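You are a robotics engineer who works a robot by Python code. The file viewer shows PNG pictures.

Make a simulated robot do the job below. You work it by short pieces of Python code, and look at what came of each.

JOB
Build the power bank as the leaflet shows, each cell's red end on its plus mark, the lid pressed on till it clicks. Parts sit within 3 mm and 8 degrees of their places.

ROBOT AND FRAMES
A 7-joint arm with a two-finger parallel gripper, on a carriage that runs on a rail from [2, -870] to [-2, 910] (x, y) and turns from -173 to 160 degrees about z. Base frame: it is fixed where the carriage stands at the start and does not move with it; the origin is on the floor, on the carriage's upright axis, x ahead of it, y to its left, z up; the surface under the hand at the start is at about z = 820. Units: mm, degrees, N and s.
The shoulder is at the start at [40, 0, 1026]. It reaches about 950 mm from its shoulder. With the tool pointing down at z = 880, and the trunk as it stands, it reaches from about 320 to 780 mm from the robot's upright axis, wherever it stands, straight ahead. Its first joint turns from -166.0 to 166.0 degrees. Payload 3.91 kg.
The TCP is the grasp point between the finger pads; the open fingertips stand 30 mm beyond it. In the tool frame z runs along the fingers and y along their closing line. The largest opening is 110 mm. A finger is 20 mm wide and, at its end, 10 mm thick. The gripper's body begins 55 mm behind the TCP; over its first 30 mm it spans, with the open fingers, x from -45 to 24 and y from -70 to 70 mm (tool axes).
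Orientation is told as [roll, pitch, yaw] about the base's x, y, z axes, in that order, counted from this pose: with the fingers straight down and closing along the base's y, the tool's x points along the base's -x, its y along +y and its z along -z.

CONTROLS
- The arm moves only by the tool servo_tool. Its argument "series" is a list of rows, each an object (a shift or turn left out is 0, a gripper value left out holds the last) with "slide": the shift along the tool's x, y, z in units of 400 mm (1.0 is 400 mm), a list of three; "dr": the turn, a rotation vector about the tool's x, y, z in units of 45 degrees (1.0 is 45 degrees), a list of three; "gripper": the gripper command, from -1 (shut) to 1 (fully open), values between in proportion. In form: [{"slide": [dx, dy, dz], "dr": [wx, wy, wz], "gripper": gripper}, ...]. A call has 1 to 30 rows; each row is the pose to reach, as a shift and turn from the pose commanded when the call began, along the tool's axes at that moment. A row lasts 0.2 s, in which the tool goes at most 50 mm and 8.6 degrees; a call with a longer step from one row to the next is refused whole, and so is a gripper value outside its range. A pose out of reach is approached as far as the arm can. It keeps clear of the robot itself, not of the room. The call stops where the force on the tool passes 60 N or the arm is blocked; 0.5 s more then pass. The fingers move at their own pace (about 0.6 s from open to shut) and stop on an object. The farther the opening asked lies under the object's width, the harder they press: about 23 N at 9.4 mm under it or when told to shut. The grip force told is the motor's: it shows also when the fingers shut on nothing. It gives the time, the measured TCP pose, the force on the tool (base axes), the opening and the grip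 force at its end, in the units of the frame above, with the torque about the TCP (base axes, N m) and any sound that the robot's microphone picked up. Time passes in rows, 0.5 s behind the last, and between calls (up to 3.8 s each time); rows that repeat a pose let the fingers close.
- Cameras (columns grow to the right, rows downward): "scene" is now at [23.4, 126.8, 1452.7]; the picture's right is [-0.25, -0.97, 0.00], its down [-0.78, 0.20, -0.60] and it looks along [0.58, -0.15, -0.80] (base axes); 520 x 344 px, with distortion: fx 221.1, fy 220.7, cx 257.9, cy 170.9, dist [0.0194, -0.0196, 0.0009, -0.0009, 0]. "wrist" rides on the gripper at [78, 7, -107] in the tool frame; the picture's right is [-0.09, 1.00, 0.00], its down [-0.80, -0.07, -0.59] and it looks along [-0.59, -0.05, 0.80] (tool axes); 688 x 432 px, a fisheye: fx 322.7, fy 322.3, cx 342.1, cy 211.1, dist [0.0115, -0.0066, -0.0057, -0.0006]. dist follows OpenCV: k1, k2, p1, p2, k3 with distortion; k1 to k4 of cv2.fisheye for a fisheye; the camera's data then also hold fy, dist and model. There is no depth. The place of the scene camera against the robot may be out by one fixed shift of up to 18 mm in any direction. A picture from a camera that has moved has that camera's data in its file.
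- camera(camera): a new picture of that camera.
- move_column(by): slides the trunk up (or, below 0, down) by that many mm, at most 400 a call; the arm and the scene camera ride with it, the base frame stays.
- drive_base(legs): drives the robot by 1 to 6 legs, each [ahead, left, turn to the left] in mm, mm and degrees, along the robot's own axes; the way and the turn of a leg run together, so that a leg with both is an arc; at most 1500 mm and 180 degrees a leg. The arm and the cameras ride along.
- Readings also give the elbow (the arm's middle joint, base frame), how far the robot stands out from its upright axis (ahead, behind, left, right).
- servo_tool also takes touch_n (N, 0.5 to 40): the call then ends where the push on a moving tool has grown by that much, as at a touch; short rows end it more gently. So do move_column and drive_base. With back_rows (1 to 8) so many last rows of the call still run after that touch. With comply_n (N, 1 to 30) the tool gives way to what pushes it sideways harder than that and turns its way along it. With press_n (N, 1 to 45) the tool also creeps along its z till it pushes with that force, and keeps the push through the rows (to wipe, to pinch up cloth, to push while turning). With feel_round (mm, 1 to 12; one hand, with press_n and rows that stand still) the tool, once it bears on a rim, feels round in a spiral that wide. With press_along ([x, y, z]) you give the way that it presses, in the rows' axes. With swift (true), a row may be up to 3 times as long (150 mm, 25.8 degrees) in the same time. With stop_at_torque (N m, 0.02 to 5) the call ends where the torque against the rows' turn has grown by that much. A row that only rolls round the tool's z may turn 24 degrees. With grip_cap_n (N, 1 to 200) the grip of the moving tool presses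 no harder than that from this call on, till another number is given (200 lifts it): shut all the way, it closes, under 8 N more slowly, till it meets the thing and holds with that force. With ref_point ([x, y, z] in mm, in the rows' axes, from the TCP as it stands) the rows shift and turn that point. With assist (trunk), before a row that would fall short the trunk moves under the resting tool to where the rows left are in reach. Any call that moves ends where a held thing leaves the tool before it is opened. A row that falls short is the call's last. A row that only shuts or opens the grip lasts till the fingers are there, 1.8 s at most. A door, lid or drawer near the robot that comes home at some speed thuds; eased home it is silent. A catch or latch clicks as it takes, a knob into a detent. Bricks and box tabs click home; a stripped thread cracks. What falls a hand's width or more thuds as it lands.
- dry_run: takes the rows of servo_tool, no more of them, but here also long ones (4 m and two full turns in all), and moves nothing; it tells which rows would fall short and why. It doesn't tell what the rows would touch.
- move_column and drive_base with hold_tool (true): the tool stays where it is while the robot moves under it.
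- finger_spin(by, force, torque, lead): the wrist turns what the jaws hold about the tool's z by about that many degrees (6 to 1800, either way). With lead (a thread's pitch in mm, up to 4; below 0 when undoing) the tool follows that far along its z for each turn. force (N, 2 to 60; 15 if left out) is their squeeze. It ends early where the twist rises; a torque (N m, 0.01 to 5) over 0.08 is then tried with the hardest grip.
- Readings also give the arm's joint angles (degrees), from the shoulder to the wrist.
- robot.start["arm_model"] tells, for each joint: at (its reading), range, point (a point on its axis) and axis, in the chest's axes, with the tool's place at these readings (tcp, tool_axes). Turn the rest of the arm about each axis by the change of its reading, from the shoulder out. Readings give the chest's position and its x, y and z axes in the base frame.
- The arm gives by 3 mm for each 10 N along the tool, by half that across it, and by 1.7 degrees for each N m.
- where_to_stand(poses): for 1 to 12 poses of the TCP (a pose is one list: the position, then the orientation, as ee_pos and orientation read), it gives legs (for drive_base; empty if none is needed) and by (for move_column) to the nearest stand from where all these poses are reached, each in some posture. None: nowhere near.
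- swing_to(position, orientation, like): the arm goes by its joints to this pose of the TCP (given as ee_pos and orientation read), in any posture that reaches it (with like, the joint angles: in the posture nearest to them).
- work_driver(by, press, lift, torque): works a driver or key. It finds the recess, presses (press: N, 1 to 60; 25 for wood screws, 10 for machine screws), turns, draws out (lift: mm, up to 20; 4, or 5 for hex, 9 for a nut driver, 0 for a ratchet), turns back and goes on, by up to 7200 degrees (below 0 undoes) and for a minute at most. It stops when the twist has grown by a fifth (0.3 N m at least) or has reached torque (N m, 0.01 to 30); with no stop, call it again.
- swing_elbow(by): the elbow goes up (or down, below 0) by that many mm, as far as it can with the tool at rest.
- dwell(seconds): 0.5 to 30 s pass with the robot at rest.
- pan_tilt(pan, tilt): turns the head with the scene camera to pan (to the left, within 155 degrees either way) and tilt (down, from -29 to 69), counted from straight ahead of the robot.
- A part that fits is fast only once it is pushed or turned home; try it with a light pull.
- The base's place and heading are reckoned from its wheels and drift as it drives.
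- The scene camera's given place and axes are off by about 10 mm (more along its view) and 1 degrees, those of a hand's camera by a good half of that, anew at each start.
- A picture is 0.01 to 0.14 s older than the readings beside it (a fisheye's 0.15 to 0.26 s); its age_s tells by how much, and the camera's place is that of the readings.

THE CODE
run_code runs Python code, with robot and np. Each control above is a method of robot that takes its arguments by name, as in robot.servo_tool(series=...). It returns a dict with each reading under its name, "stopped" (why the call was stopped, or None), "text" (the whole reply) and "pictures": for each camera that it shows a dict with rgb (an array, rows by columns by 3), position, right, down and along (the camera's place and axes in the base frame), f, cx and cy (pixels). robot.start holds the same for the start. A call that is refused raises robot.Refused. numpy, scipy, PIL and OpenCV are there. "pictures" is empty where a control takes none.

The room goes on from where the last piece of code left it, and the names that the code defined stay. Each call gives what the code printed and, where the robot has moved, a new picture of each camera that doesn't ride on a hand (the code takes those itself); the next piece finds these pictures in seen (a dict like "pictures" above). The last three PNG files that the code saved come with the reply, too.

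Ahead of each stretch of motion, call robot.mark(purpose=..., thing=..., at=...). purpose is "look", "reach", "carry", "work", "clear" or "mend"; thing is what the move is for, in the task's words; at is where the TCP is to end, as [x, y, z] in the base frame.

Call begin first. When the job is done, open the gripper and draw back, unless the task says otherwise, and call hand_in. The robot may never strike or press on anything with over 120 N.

Request:
begin()

```text
The code runs in /workdir/runs/start0.
time_s: 0.0
ee_pos: [549.0, -2.5, 1106.7]
orientation: [0.0, 0.0, -0.1]
contact_force: [1.0, 0.5, -0.7]
ft_torque: [0.0, 0.0, -0.01]
grip_width: 110.0
grasp_force: 0.1
joint angles: [0.1, 17.8, -0.2, 88.5, 0.0, 73.7, -0.3]
elbow: [192.1, 0.6, 1377.2]
trunk travel left (down, up): [-471.0, 119.0]
robot x, y, heading: [0.5, 0.8, -0.1]
stands out: [593.0, 209.0, 1120.0, 1080.0]
chest position: [0.2, 0.5, 1026.7]
chest axes: [[1.0, 0.0, 0.0], [0.0, 1.0, 0.0], [0.0, 0.0, 1.0]]
head pan, tilt: [-14.4, 53.1]
at 0 s; pictures: scene
```

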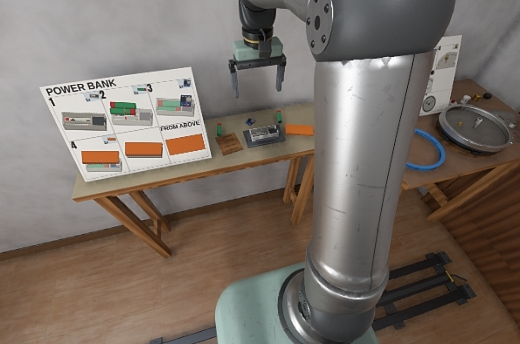

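```python
from PIL import Image
import cv2, os
print(robot.start.keys())
print(robot.start['arm_model'])
def save(a,name,scale=1,crop=None):
    a=np.asarray(a).astype(np.uint8)
    if crop: a=a[crop[1]:crop[3],crop[0]:crop[2]]
    im=Image.fromarray(a)
    if scale!=1: im=im.resize((int(im.width*scale),int(im.height*scale)),Image.LANCZOS)
    im.save(name)
s=robot.camera(camera='scene'); w=robot.camera(camera='wrist')
print(s['text']);print(w['text'])
S0=s['pictures']['scene'];W0=w['pictures']['wrist']
print({k:v for k,v in S0.items() if k!='rgb'})
print({k:v for k,v in W0.items() if k!='rgb'})
save(S0['rgb'],'s0a.png',6,(30,55,230,195))
save(S0['rgb'],'s0b.png',8,(200,90,330,180))
save(W0['rgb'],'w0.png',2)
```

```text
dict_keys(['stopped', 'text', 'time_s', 'ee_pos', 'orientation', 'contact_force', 'ft_torque', 'grip_width', 'grasp_force', 'joint angles', 'elbow', 'trunk travel left (down, up)', 'robot x, y, heading', 'stands out', 'chest position', 'chest axes', 'head pan, tilt', 'pictures', 'arm_model'])
{'at': [0.09, 17.78, -0.17, 88.52, 0.03, 73.69, -0.26], 'range': [[-164.0, 164.0], [-84.0, 118.0], [-147.0, 147.0], [2.0, 147.0], [-164.0, 164.0], [-115.0, 115.0], [-172.0, 172.0]], 'point': [[40.0, 0.0, -160.0], [40.0, 0.0, 0.0], [74.8, -0.1, 108.6], [192.0, -0.4, 350.3], [313.2, -0.9, 354.3], [548.2, -2.0, 285.6], [548.2, -2.0, 215.6]], 'axis': [[0.0, 0.0, -1.0], [0.0017, 1.0, 0.0], [0.3053, -0.0005, 0.9522], [0.0045, 1.0, -0.0009], [0.9598, -0.0045, -0.2806], [0.0046, 1.0, -0.0003], [0.0002, -0.0003, -1.0]], 'slides': [False, False, False, False, False, False, False], 'tcp': [548.2, -2.1, 80.6], 'tool_axes': [[-1.0, 0.0001, -0.0002], [0.0001, 1.0, -0.0003], [0.0002, -0.0003, -1.0]]}
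taken
taken
{'position': array([  23.4,  126.8, 1452.7]), 'right': array([-0.248 , -0.9688,  0.    ]), 'down': array([-0.775 ,  0.1984, -0.6   ]), 'along': array([ 0.5813, -0.1488, -0.8   ]), 'f': 221.1, 'cx': 257.9, 'cy': 170.9, 'fy': 220.7, 'dist': array([ 0.0194, -0.0196,  0.0009, -0.0009,  0.    ]), 'model': 'radial', 'age_s': 0.04}
{'position': array([ 470.6,    4.6, 1212.9]), 'right': array([8.96e-02, 9.96e-01, 3.00e-04]), 'down': array([ 0.8006, -0.0722,  0.5949]), 'along': array([ 0.5925, -0.053 , -0.8038]), 'f': 322.7, 'cx': 342.1, 'cy': 211.1, 'fy': 322.3, 'dist': array([ 0.0115, -0.0066, -0.0057, -0.0006]), 'model': 'fisheye', 'age_s': 0.21}
at 0 s; pictures: s0a.png, s0b.png, w0.png
```

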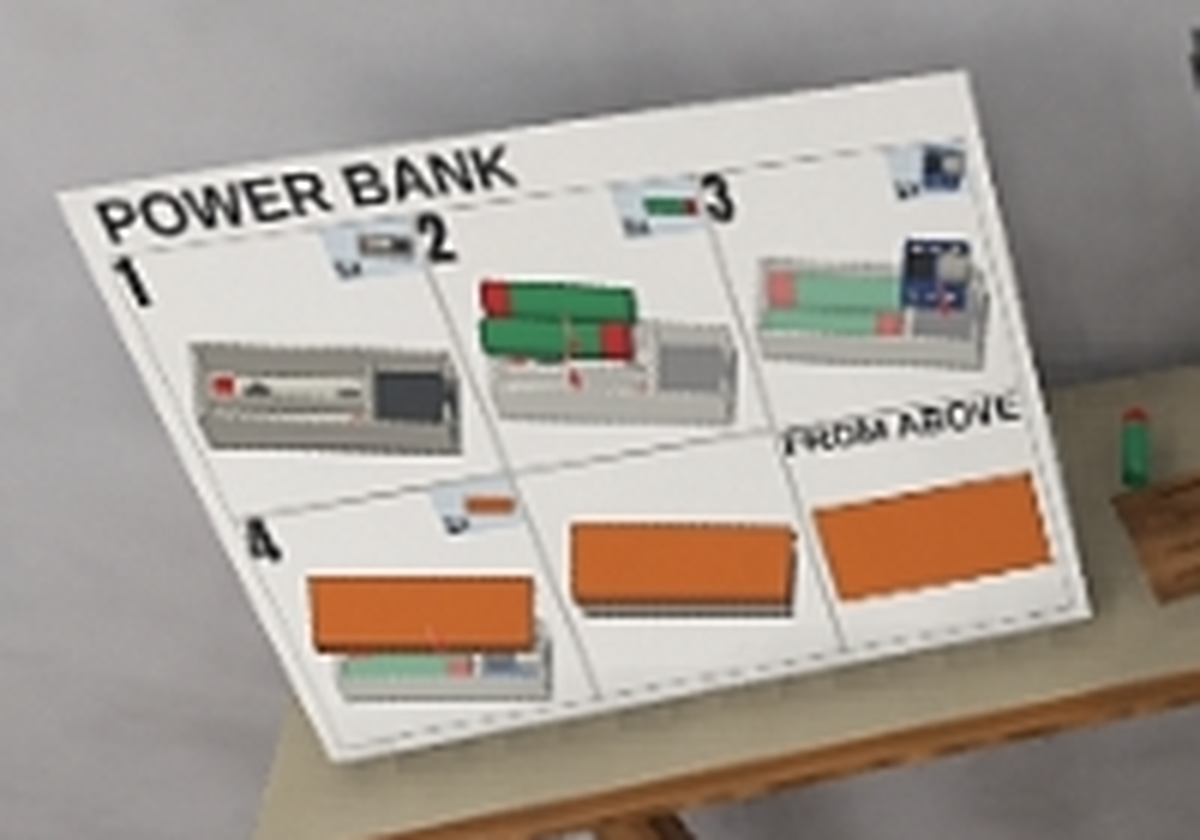

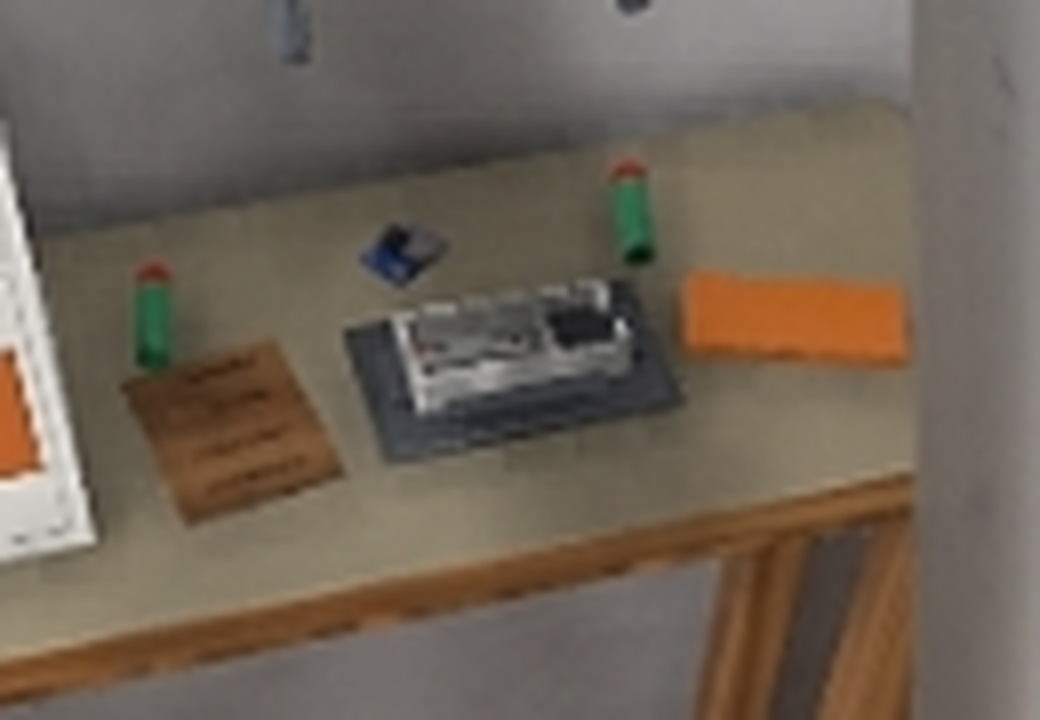

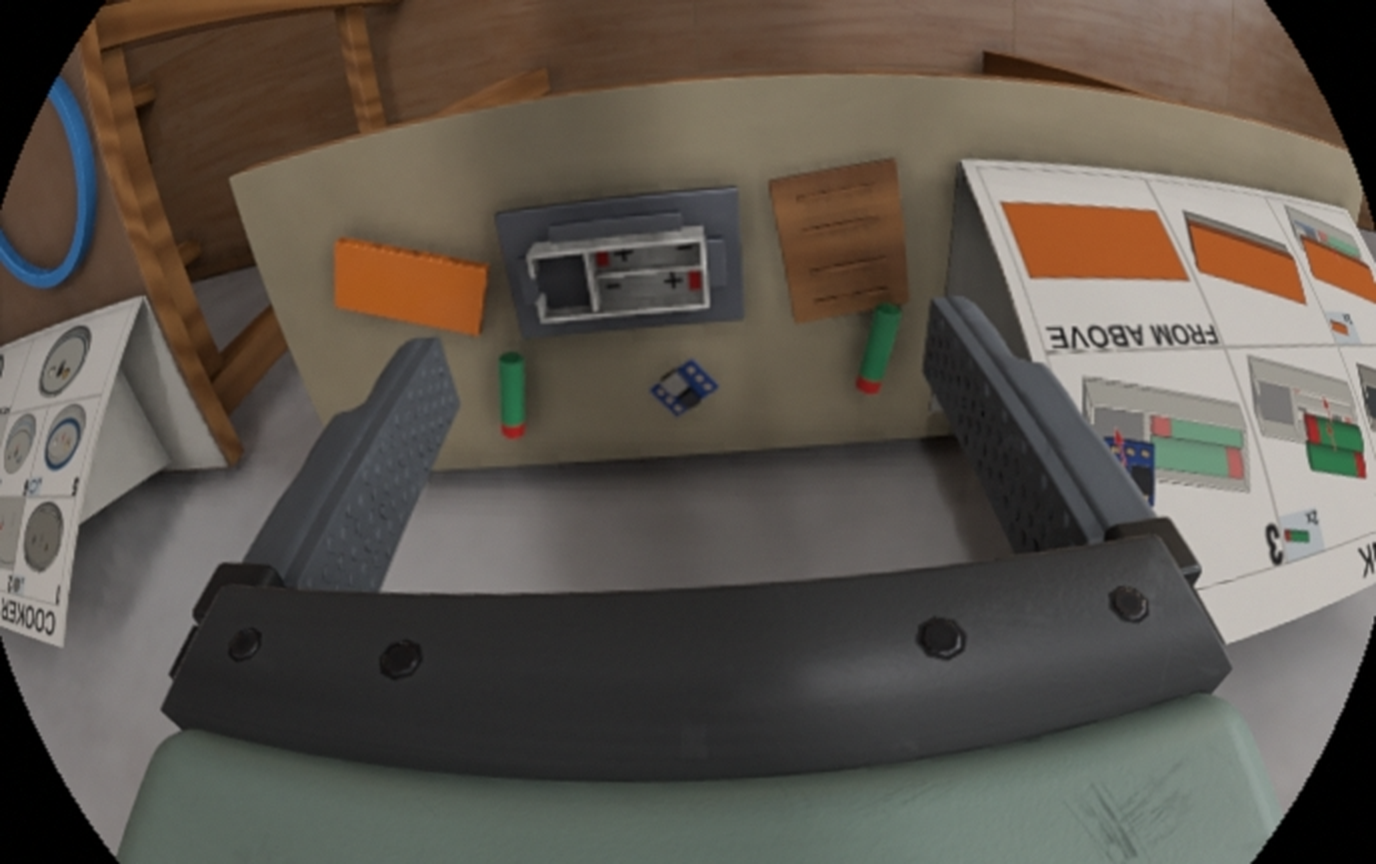

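```python
from scipy.spatial.transform import Rotation as Rot
def camR(c):
    R=np.array([c['right'],c['down'],c['along']],float)
    U,_,Vt=np.linalg.svd(R); return U@Vt
def proj(c,P):
    P=np.asarray(P,float); sh=P.shape[:-1]
    q=(P.reshape(-1,3)-c['position'])@camR(c).T
    d=c['dist']
    if c['model']=='fisheye':
        r=np.hypot(q[:,0],q[:,1]); th=np.arctan2(r,q[:,2])
        td=th*(1+d[0]*th**2+d[1]*th**4+d[2]*th**6+d[3]*th**8)
        x=q[:,0]/np.maximum(r,1e-9)*td; y=q[:,1]/np.maximum(r,1e-9)*td
    else:
        a=q[:,0]/q[:,2]; b=q[:,1]/q[:,2]; r2=a*a+b*b
        k=1+d[0]*r2+d[1]*r2**2+d[4]*r2**3
        x=a*k+2*d[2]*a*b+d[3]*(r2+2*a*a); y=b*k+d[2]*(r2+2*b*b)+2*d[3]*a*b
    return np.stack([x*c['f']+c['cx'],y*c['fy']+c['cy']],-1).reshape(sh+(2,))
def ray(c,uv):
    uv=np.asarray(uv,float).reshape(-1,1,2)
    K=np.array([[c['f'],0,c['cx']],[0,c['fy'],c['cy']],[0,0,1.]])
    if c['model']=='fisheye': n=cv2.fisheye.undistortPoints(uv,K,np.array(c['dist'],float))
    else: n=cv2.undistortPoints(uv,K,np.array(c['dist'],float))
    n=n.reshape(-1,2); v=np.c_[n,np.ones(len(n))]@camR(c)
    return v/np.linalg.norm(v,axis=1,keepdims=True)
def onz(c,uv,z):
    v=ray(c,uv); t=(z-c['position'][2])/v[:,2]
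    return c['position']+v*t[:,None]
def tri(cs,uvs):
    A=np.zeros((3,3));b=np.zeros(3)
    for c,uv in zip(cs,uvs):
        v=ray(c,uv)[0]; M=np.eye(3)-np.outer(v,v); A+=M; b+=M@c['position']
    P=np.linalg.solve(A,b)
    return P,[np.round(proj(c,P)-np.array(uv),1) for c,uv in zip(cs,uvs)]
from PIL import ImageDraw
def ortho(c,z,xr,yr,s=4,name=None,grid=20):
    # picture: up=+x, left=+y
    xs=np.arange(xr[1],xr[0],-1/s); ys=np.arange(yr[1],yr[0],-1/s)
    X,Y=np.meshgrid(xs,ys,indexing='ij')
    uv=proj(c,np.stack([X,Y,np.full_like(X,z)],-1)).astype(np.float32)
    o=cv2.remap(np.asarray(c['rgb']).astype(np.uint8),uv[...,0],uv[...,1],cv2.INTER_CUBIC)
    if name:
        im=Image.fromarray(o); d=ImageDraw.Draw(im,'RGBA')
        if grid:
          for x in range(int(np.ceil(xr[0]/grid)*grid),int(xr[1]),grid):
            r=(xr[1]-x)*s; d.line([(0,r),(im.width,r)],fill=(0,255,255,60)); d.text((2,r),str(x),fill=(255,255,0))
          for y in range(int(np.ceil(yr[0]/grid)*grid),int(yr[1]),grid):
            r=(yr[1]-y)*s; d.line([(r,0),(r,im.height)],fill=(0,255,255,60)); d.text((r+2,2),str(y),fill=(255,255,0))
        im.save(name)
    return o
def snap(cam='wrist',n=6):
    ps=[robot.camera(camera=cam)['pictures'][cam] for i in range(n)]
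    c=dict(ps[-1]); c['rgb']=np.mean([p['rgb'].astype(float) for p in ps],0).round().astype(np.uint8); return c
np.set_printoptions(precision=2,suppress=True,linewidth=150)
W0=snap();S0=snap('scene')
ortho(W0,820,(430,790),(-330,250),2.5,'o_w.png');ortho(S0,820,(430,790),(-330,250),2.5,'o_s.png')
save(W0['rgb'][::-1,::-1],'w0b.png',5,(0,100,230,360))
```

```text
at 0 s; pictures: o_w.png, o_s.png, w0b.png
```

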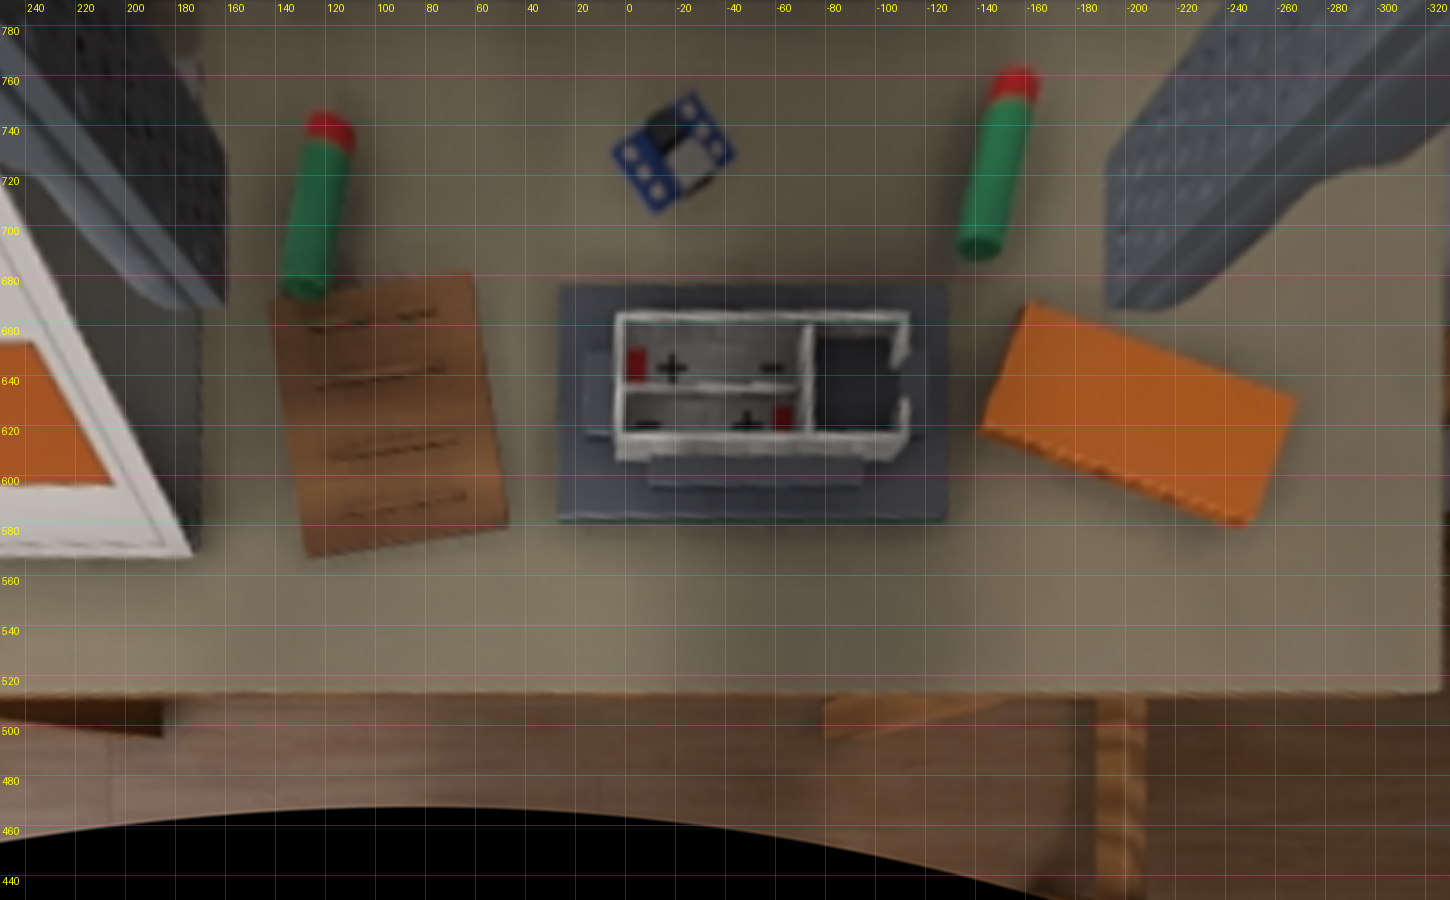

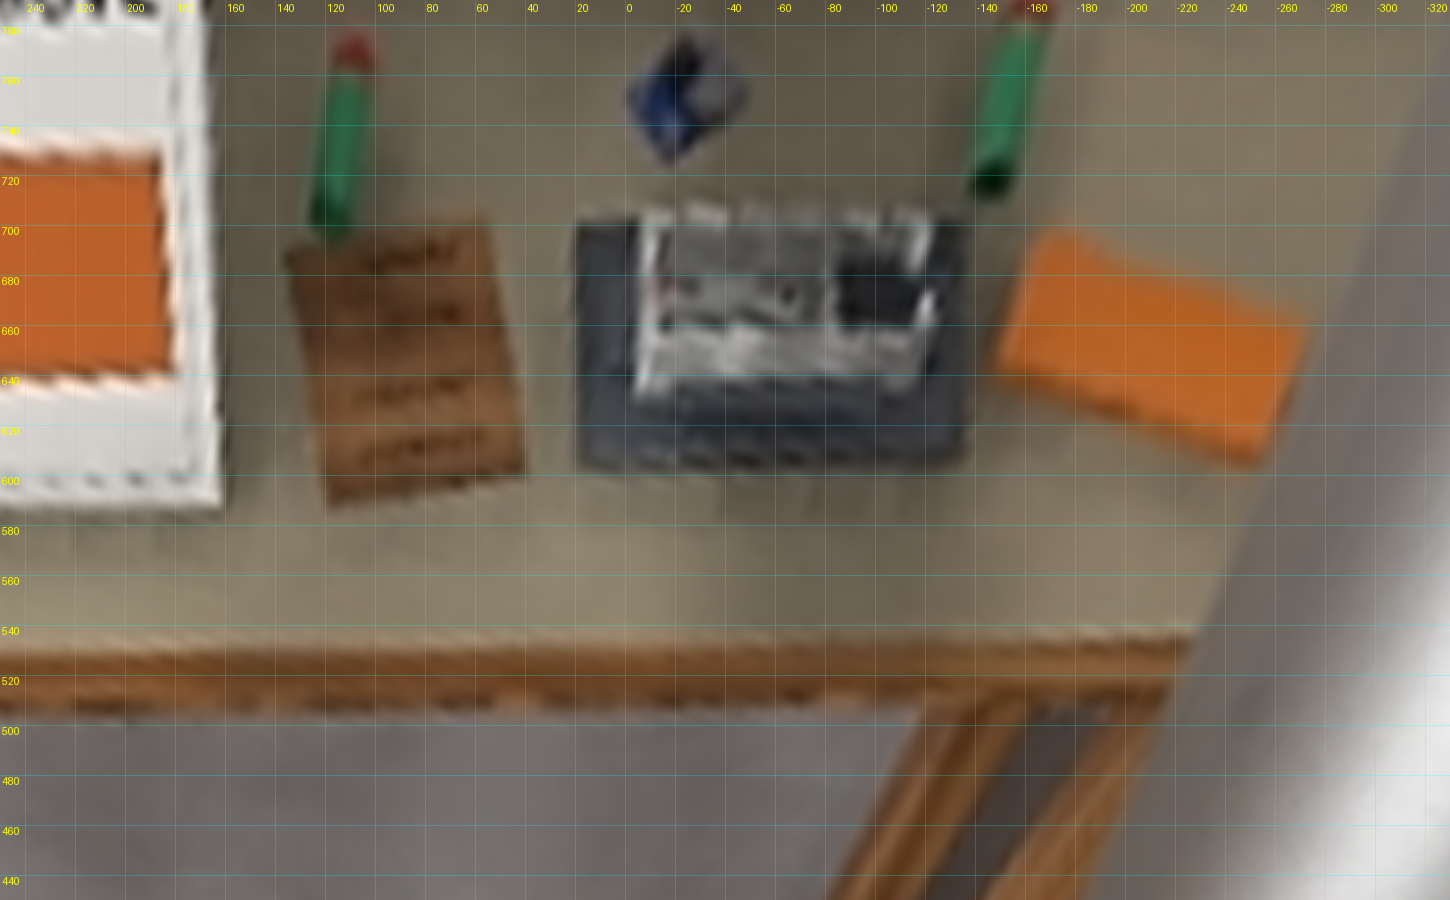

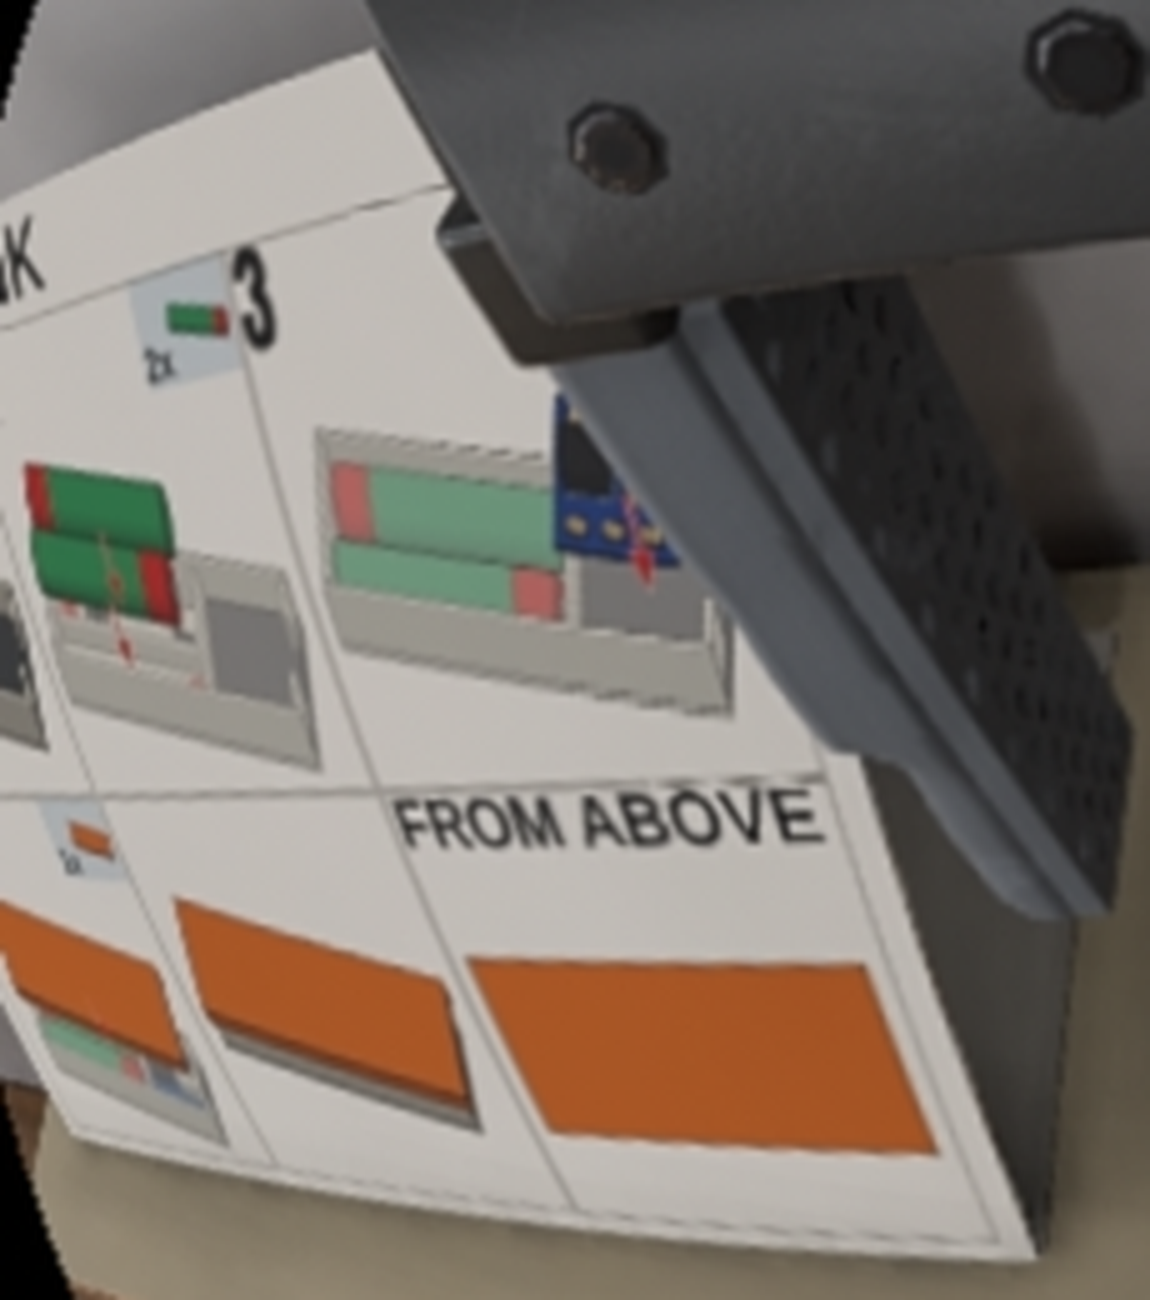

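```python
R0=np.diag([-1.,1,-1])
def ori2R(o): return Rot.from_euler('xyz',o,degrees=True).as_matrix()@R0
def R2ori(R): return Rot.from_matrix(R@R0.T).as_euler('xyz',degrees=True)
st=robot.start
W0['ee']=np.array(st['ee_pos']);W0['ori']=np.array(st['orientation'])
Rt=ori2R(W0['ori'])
print('cam in tool',Rt.T@(W0['position']-W0['ee']), camR(W0)@Rt)
# wall/floor line
print(onz(S0,[[0,262],[100,240],[200,214],[280,197]],0))
print('table back edge',onz(W0,[[220,235],[340,228],[470,218]],820))
# leaflet corners
print('bottom',onz(S0,[[211.5,157.5],[85,182]],822), onz(W0,[[481,80]],822))
print('top right',tri([S0,W0],[[190.7,66.3],[687-374/5,431-(100+47/5)]]))
v=ray(W0,[[687-374/5,431-(100+47/5)]])[0]; print(W0['position']+v*(172-W0['position'][1])/v[1])
def draw(c,name,polys,scale=2,crop=None):
    a=np.asarray(c['rgb']).astype(np.uint8); o=np.zeros(2)
    if crop: a=a[crop[1]:crop[3],crop[0]:crop[2]]; o=np.array(crop[:2])
    im=Image.fromarray(a).resize((int(a.shape[1]*scale),int(a.shape[0]*scale)),Image.BICUBIC); d=ImageDraw.Draw(im)
    for P in polys:
        P=np.asarray(P,float)
        Q=np.concatenate([np.linspace(P[i],P[i+1],10) for i in range(len(P)-1)])
        uv=(proj(c,Q)-o+0.5)*scale
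        d.line([tuple(x) for x in uv],fill=(255,255,0),width=1)
    im.save(name)
def T(c,P): return np.asarray(P,float)@ori2R(c['ori']).T+c['ee']
polys=[T(W0,[[10,s*55,-30],[10,s*55,30],[-10,s*55,30],[-10,s*55,-30]]) for s in(-1,1)]+[T(W0,[[10,s*55,30],[10,s*65,30],[10,s*65,0]]) for s in(-1,1)]
def gam(c,g=0.6):
    d=dict(c); d['rgb']=(255*(c['rgb']/255.)**g).astype(np.uint8); return d
draw(gam(W0),'f1.png',polys,7,(90,150,250,310));draw(gam(W0),'f2.png',polys,7,(445,135,605,295))
save(S0['rgb'],'s0c.png',8,(210,0,320,110))
```

```text
cam in tool [  78.41    6.96 -106.2 ] [[-0.09  1.   -0.  ]
 [-0.8  -0.07 -0.59]
 [-0.59 -0.05  0.8 ]]
[[ 785.19 1620.21   -0.  ]
 [ 784.02 1010.11    0.  ]
 [ 807.98  353.      0.  ]
 [ 798.88 -243.77    0.  ]]
table back edge [[ 791.77 -231.21  820.  ]
 [ 792.99  -27.59  820.  ]
 [ 792.77  184.31  820.  ]]
bottom [[585.3  161.65 822.  ]
 [582.58 593.19 822.  ]] [[567.68 173.43 822.  ]]
top right (array([ 625.01,  156.73, 1143.89]), [array([0.4, 1.8]), array([0.9, 6.7])])
[ 638.23  172.   1132.75]
at 0 s; pictures: f1.png, f2.png, s0c.png
```

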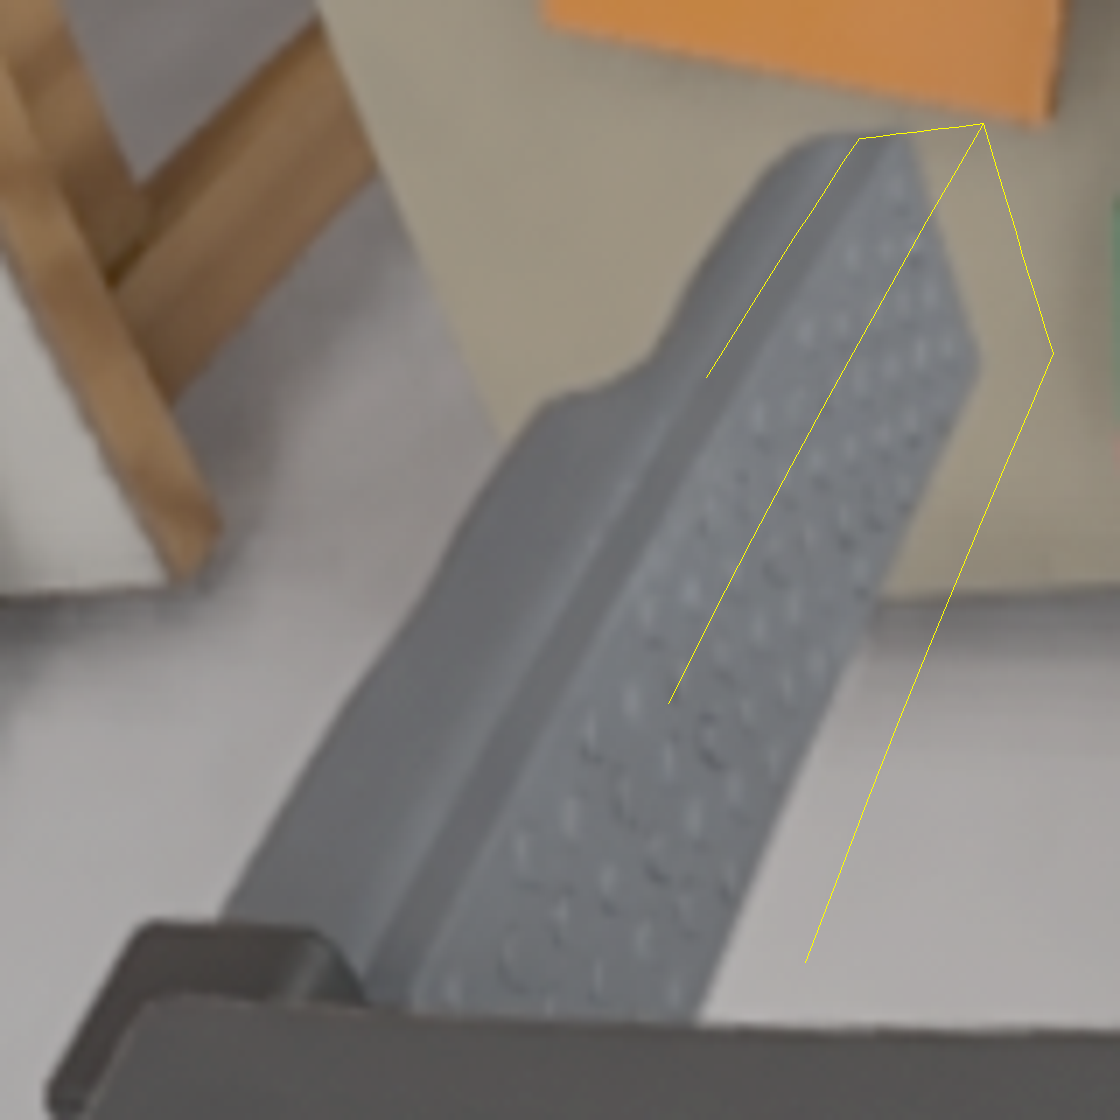

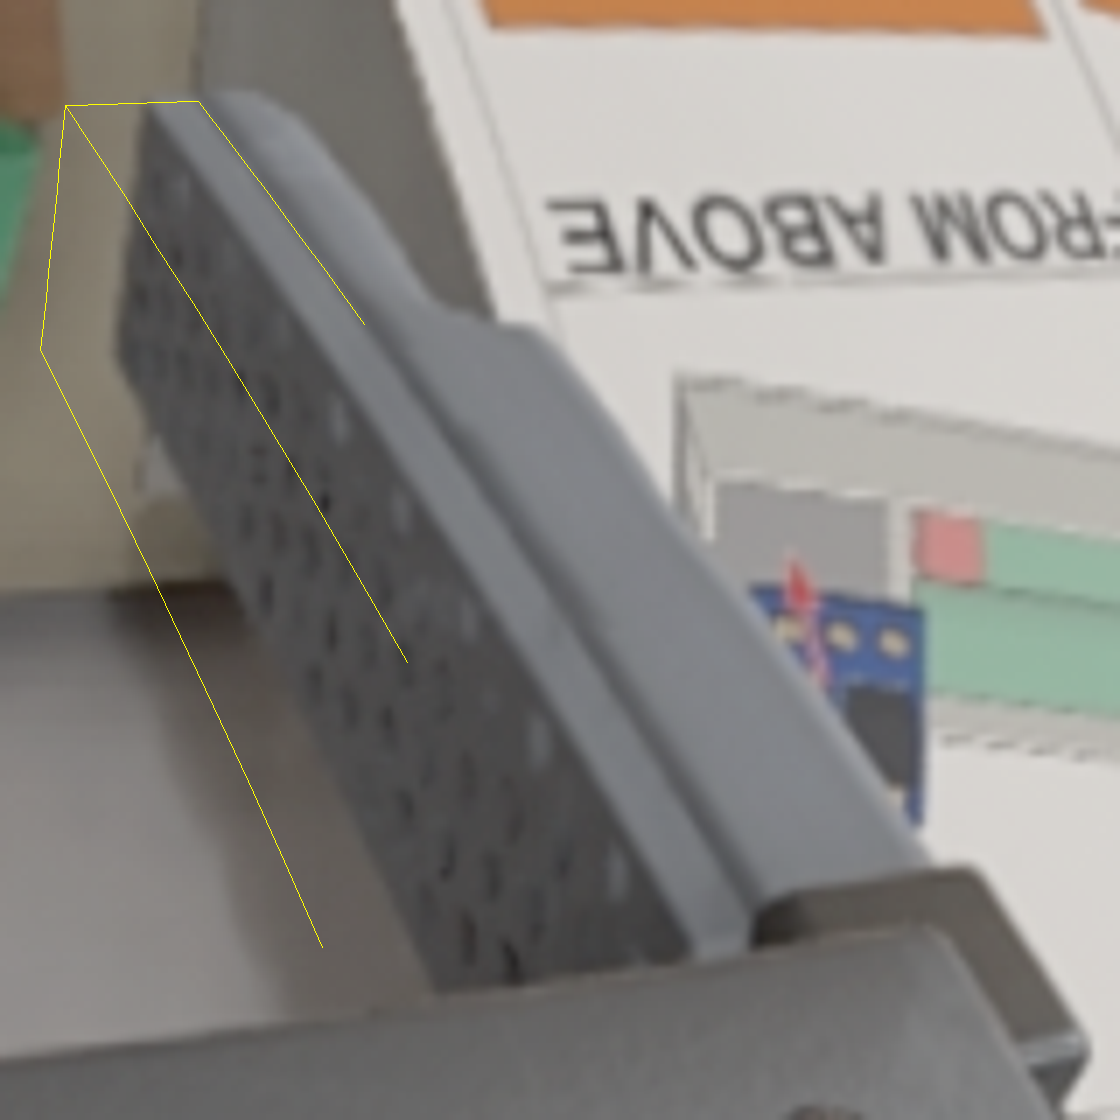

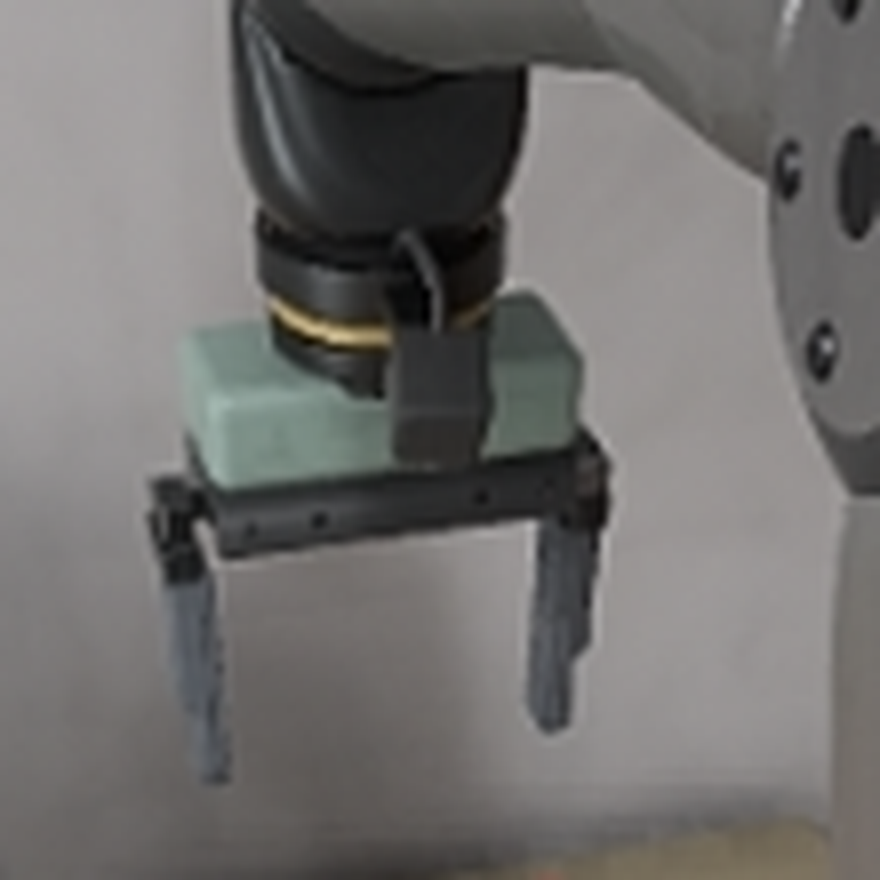

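```python
from scipy.spatial.transform import Slerp
from scipy.interpolate import PchipInterpolator
class St: pass
G=St(); G.last=st; G.p=np.array(st['ee_pos'],float); G.R=ori2R(st['orientation']); G.w=110.
def g2c(w): return float(np.clip(w/55.-1,-1,1))
def rows_from(poses):
    rows=[]
    for p,R,w in poses:
        r={'slide':list(map(float,G.R.T@(p-G.p)/400.)),'dr':list(map(float,Rot.from_matrix(G.R.T@R).as_rotvec(degrees=True)/45.))}
        if w is not None: r['gripper']=g2c(w)
        rows.append(r)
    return rows
def plan(wps,v=35.,om=7.5,hold=0,ease=True):
    # wps: (pos, ori, width or None); a flowing path through them
    P=[G.p]+[np.array(w[0],float) for w in wps]; O=[R2ori(G.R)]+[np.array(w[1],float) for w in wps]
    Wd=[G.w]
    for w in wps: Wd.append(Wd[-1] if w[2] is None else w[2])
    chg=any(w[2] is not None for w in wps)
    t=[0]
    for i in range(1,len(P)): t.append(t[-1]+max(np.linalg.norm(P[i]-P[i-1])/v,np.linalg.norm(O[i]-O[i-1])/om,0.3))
    f=PchipInterpolator(t,np.c_[P,O,Wd])
    n=max(1,int(np.ceil(t[-1])))
    while True:
        u=np.linspace(0,1,n+1)
        if ease and n>=4:
            sp=np.ones(n); sp[0]=sp[-1]=0.45; 
            if n>=7: sp[1]=sp[-2]=0.85
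            u=np.r_[0,np.cumsum(sp)]/sp.sum()
        Q=f(u*t[-1]); d=np.diff(Q,axis=0)
        if np.linalg.norm(d[:,:3],axis=1).max()<=min(49,v*1.25) and np.linalg.norm(d[:,3:6],axis=1).max()<=min(8.4,om*1.25): break
        n+=1
    poses=[(q[:3],ori2R(q[3:6]),q[6] if chg else None) for q in Q[1:]]
    return poses+[poses[-1]]*hold
def rep(r):
    print('t',r['time_s'],'pos',r['ee_pos'],'ori',r['orientation'],'F',r['contact_force'],'T',r['ft_torque'],'w',r['grip_width'],'gf',r['grasp_force'],'stop',r['stopped'])
    for l in r['text'].split('\n'):
        if not l.split(':')[0] in ('time_s','ee_pos','orientation','contact_force','ft_torque','grip_width','grasp_force','elbow','trunk travel left (down, up)','robot x, y, heading','stands out','chest position','chest axes','head pan, tilt'): print('   ',l)
def run(poses,**kw):
    r=robot.servo_tool(series=rows_from(poses),**kw); G.last=r
    ws=[p[2] for p in poses if p[2] is not None]
    if ws: G.w=ws[-1]
    if r['stopped'] or 'press_n' in kw or 'comply_n' in kw:
        G.p=np.array(r['ee_pos'],float); G.R=ori2R(r['orientation'])
    else: G.p=np.array(poses[-1][0],float); G.R=poses[-1][1]
    rep(r); print('    cmd',G.p,R2ori(G.R)); return r
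def dry(poses): print(robot.dry_run(series=rows_from(poses))['text'])
VIEWS={'W0':W0}; W0['w']=110.
def wsnap(name,n=6):
    c=snap('wrist',n); c['ee']=np.array(G.last['ee_pos'],float); c['ori']=np.array(G.last['orientation'],float); c['w']=G.last['grip_width']; VIEWS[name]=c; return c
ps=plan([([605,-45,975],[0,0,0],86)])
dry(ps)
robot.mark(purpose='reach',thing='right cell',at=[718,-146,860])
r=run(ps); print(r['pictures'].keys())
robot.camera(camera='wrist')
W1=wsnap('W1')
save(gam(W1,0.8)['rgb'][::-1,::-1],'w1.png',2)
ortho(gam(W1,0.8),820,(560,800),(-290,200),3,'o_w.png');
```

```text
every row is in reach
t 1.5 pos [604.4, -44.7, 974.7] ori [-0.1, 0.1, -0.1] F [-1.0, -0.3, 0.1] T [-0.05, 0.01, 0.01] w 85.8 gf 0.1 stop None
    joint angles: [3.8, 32.5, -1.0, 87.4, 0.6, 60.2, -4.9]
    joints allow a turn about the tool's z of: [220.0, -210.0]
    cmd [605. -45. 975.] [0. 0. 0.]
dict_keys([])
at 2 s; pictures: scene, w1.png, o_w.png
```

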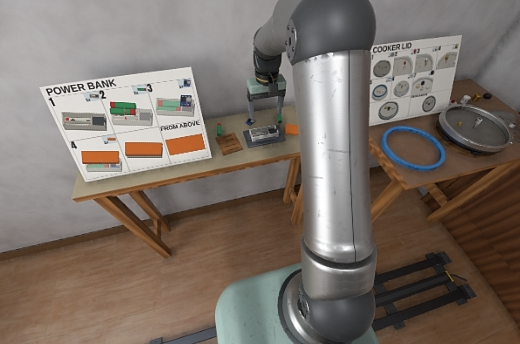

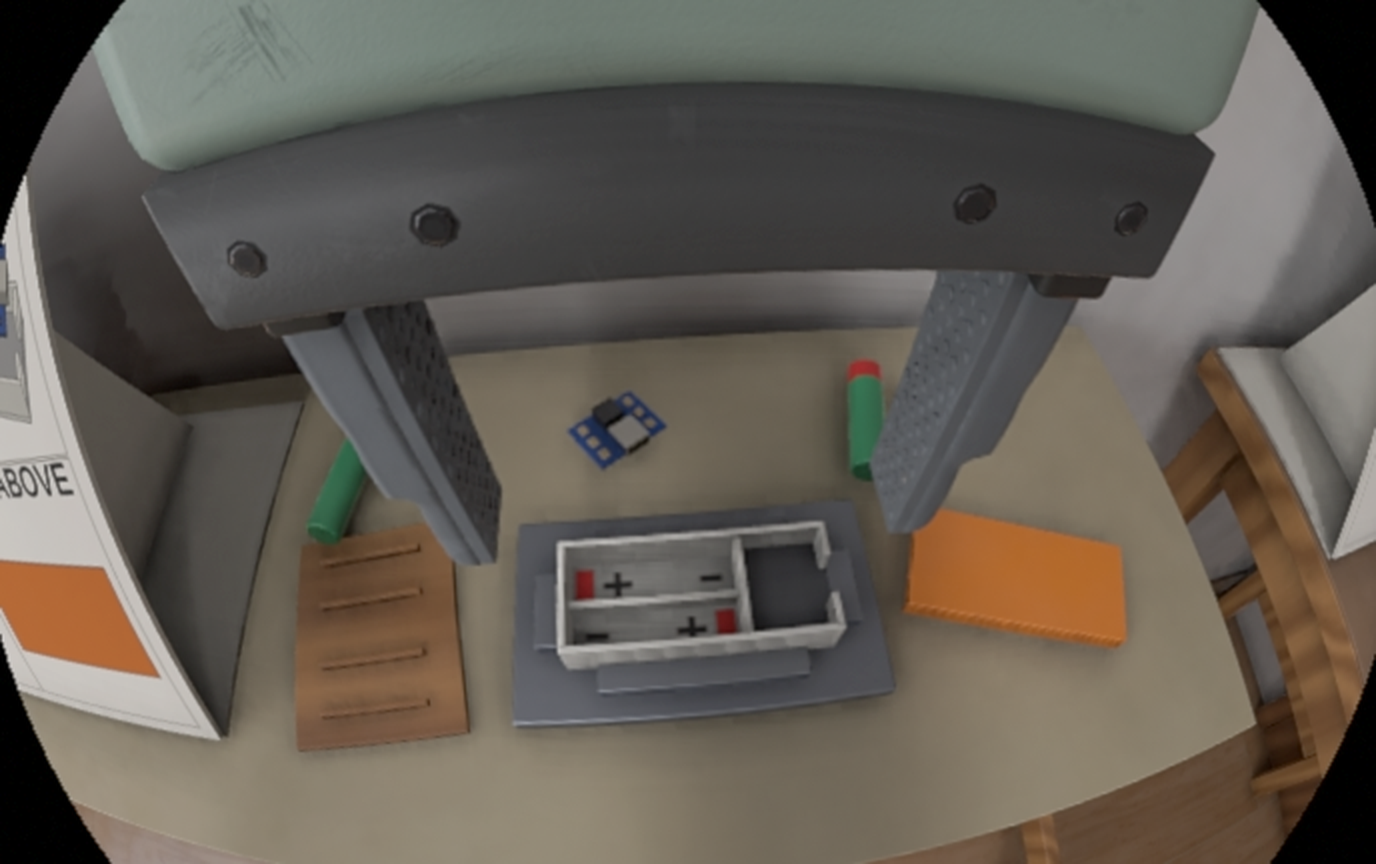

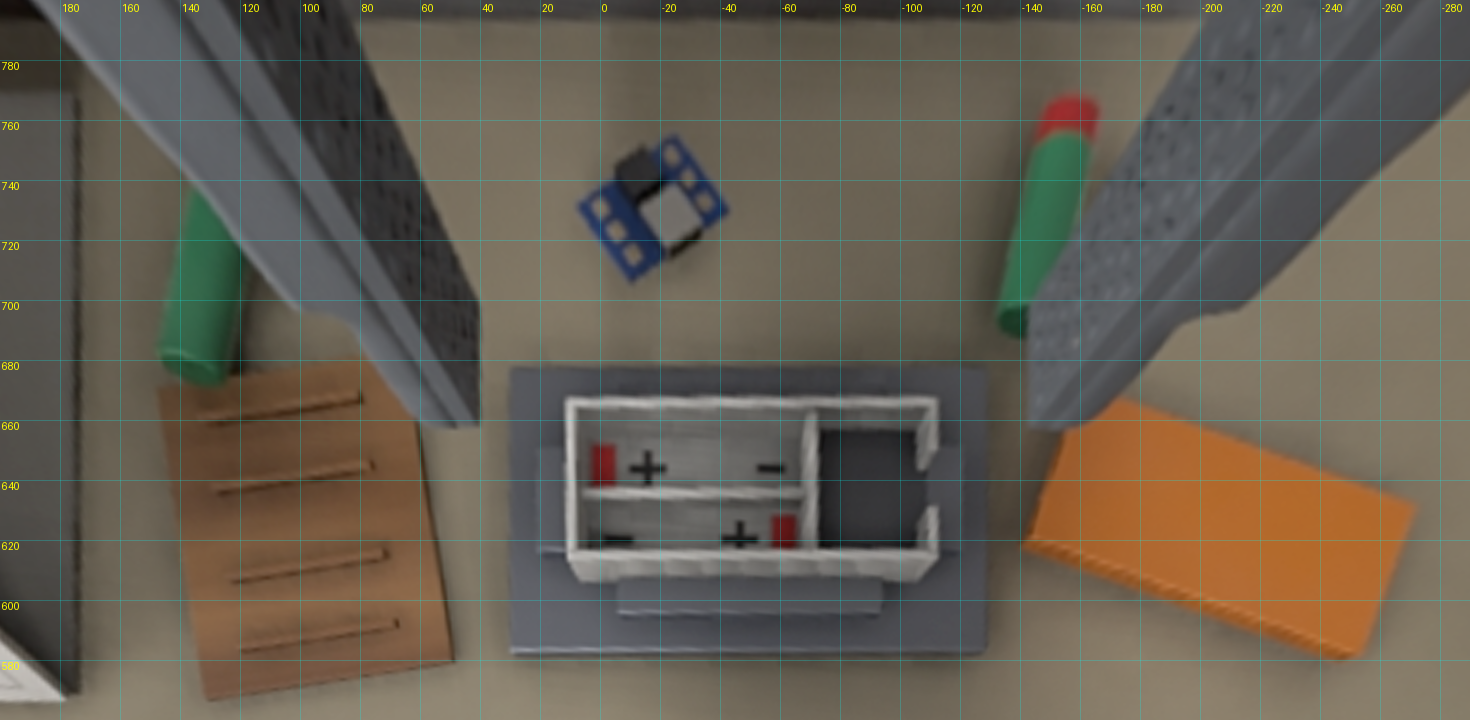

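```python
S1=snap('scene')
r=run(plan([([660,-68,915],[0,0,0],None)]))
robot.camera(camera='wrist')
W2=wsnap('W2')
save(gam(W2,0.8)['rgb'][::-1,::-1],'w1.png',2)
ortho(gam(W2,0.8),820,(560,800),(-290,200),3,'o_w.png');
def zoom(c,name,crop,scale=6,g=0.8,step=10,pts=None,polys=None):
    a=gam(c,g)['rgb'][crop[1]:crop[3],crop[0]:crop[2]]
    im=Image.fromarray(a).resize((a.shape[1]*scale,a.shape[0]*scale),Image.BICUBIC); d=ImageDraw.Draw(im,'RGBA')
    o=np.array(crop[:2])
    if step:
      for u in range(-(-crop[0]//step)*step,crop[2],step):
        x=(u-crop[0]+.5)*scale; d.line([(x,0),(x,8)],fill=(255,255,0)); d.text((x+2,8),str(u),fill=(255,255,0))
      for v in range(-(-crop[1]//step)*step,crop[3],step):
        y=(v-crop[1]+.5)*scale; d.line([(0,y),(8,y)],fill=(255,255,0)); d.text((10,y-4),str(v),fill=(255,255,0))
    if pts is not None:
        for p in pts:
            x,y=(np.array(p)-o+.5)*scale; d.ellipse([x-2,y-2,x+2,y+2],outline=(0,255,255))
    for P in (polys or []):
        P=np.asarray(P,float)
        Q=np.concatenate([np.linspace(P[i],P[i+1],10) for i in range(len(P)-1)])
        uv=(proj(c,Q)-o+0.5)*scale
        d.line([tuple(x) for x in uv],fill=(0,255,255,200),width=1)
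    im.save(name)
zoom(W2,'z.png',(220,10,490,170),5)
```

```text
t 2.6 pos [659.9, -67.5, 917.0] ori [0.0, 0.1, -0.1] F [0.1, -0.3, 0.4] T [0.05, -0.02, -0.02] w 85.8 gf 0.0 stop None
    joint angles: [5.6, 44.7, -1.0, 75.5, 0.8, 59.9, -6.7]
    joints allow a turn about the tool's z of: [210.0, -190.0]
    cmd [660. -68. 915.] [0. 0. 0.]
at 3 s; pictures: scene, w1.png, o_w.png, z.png
```

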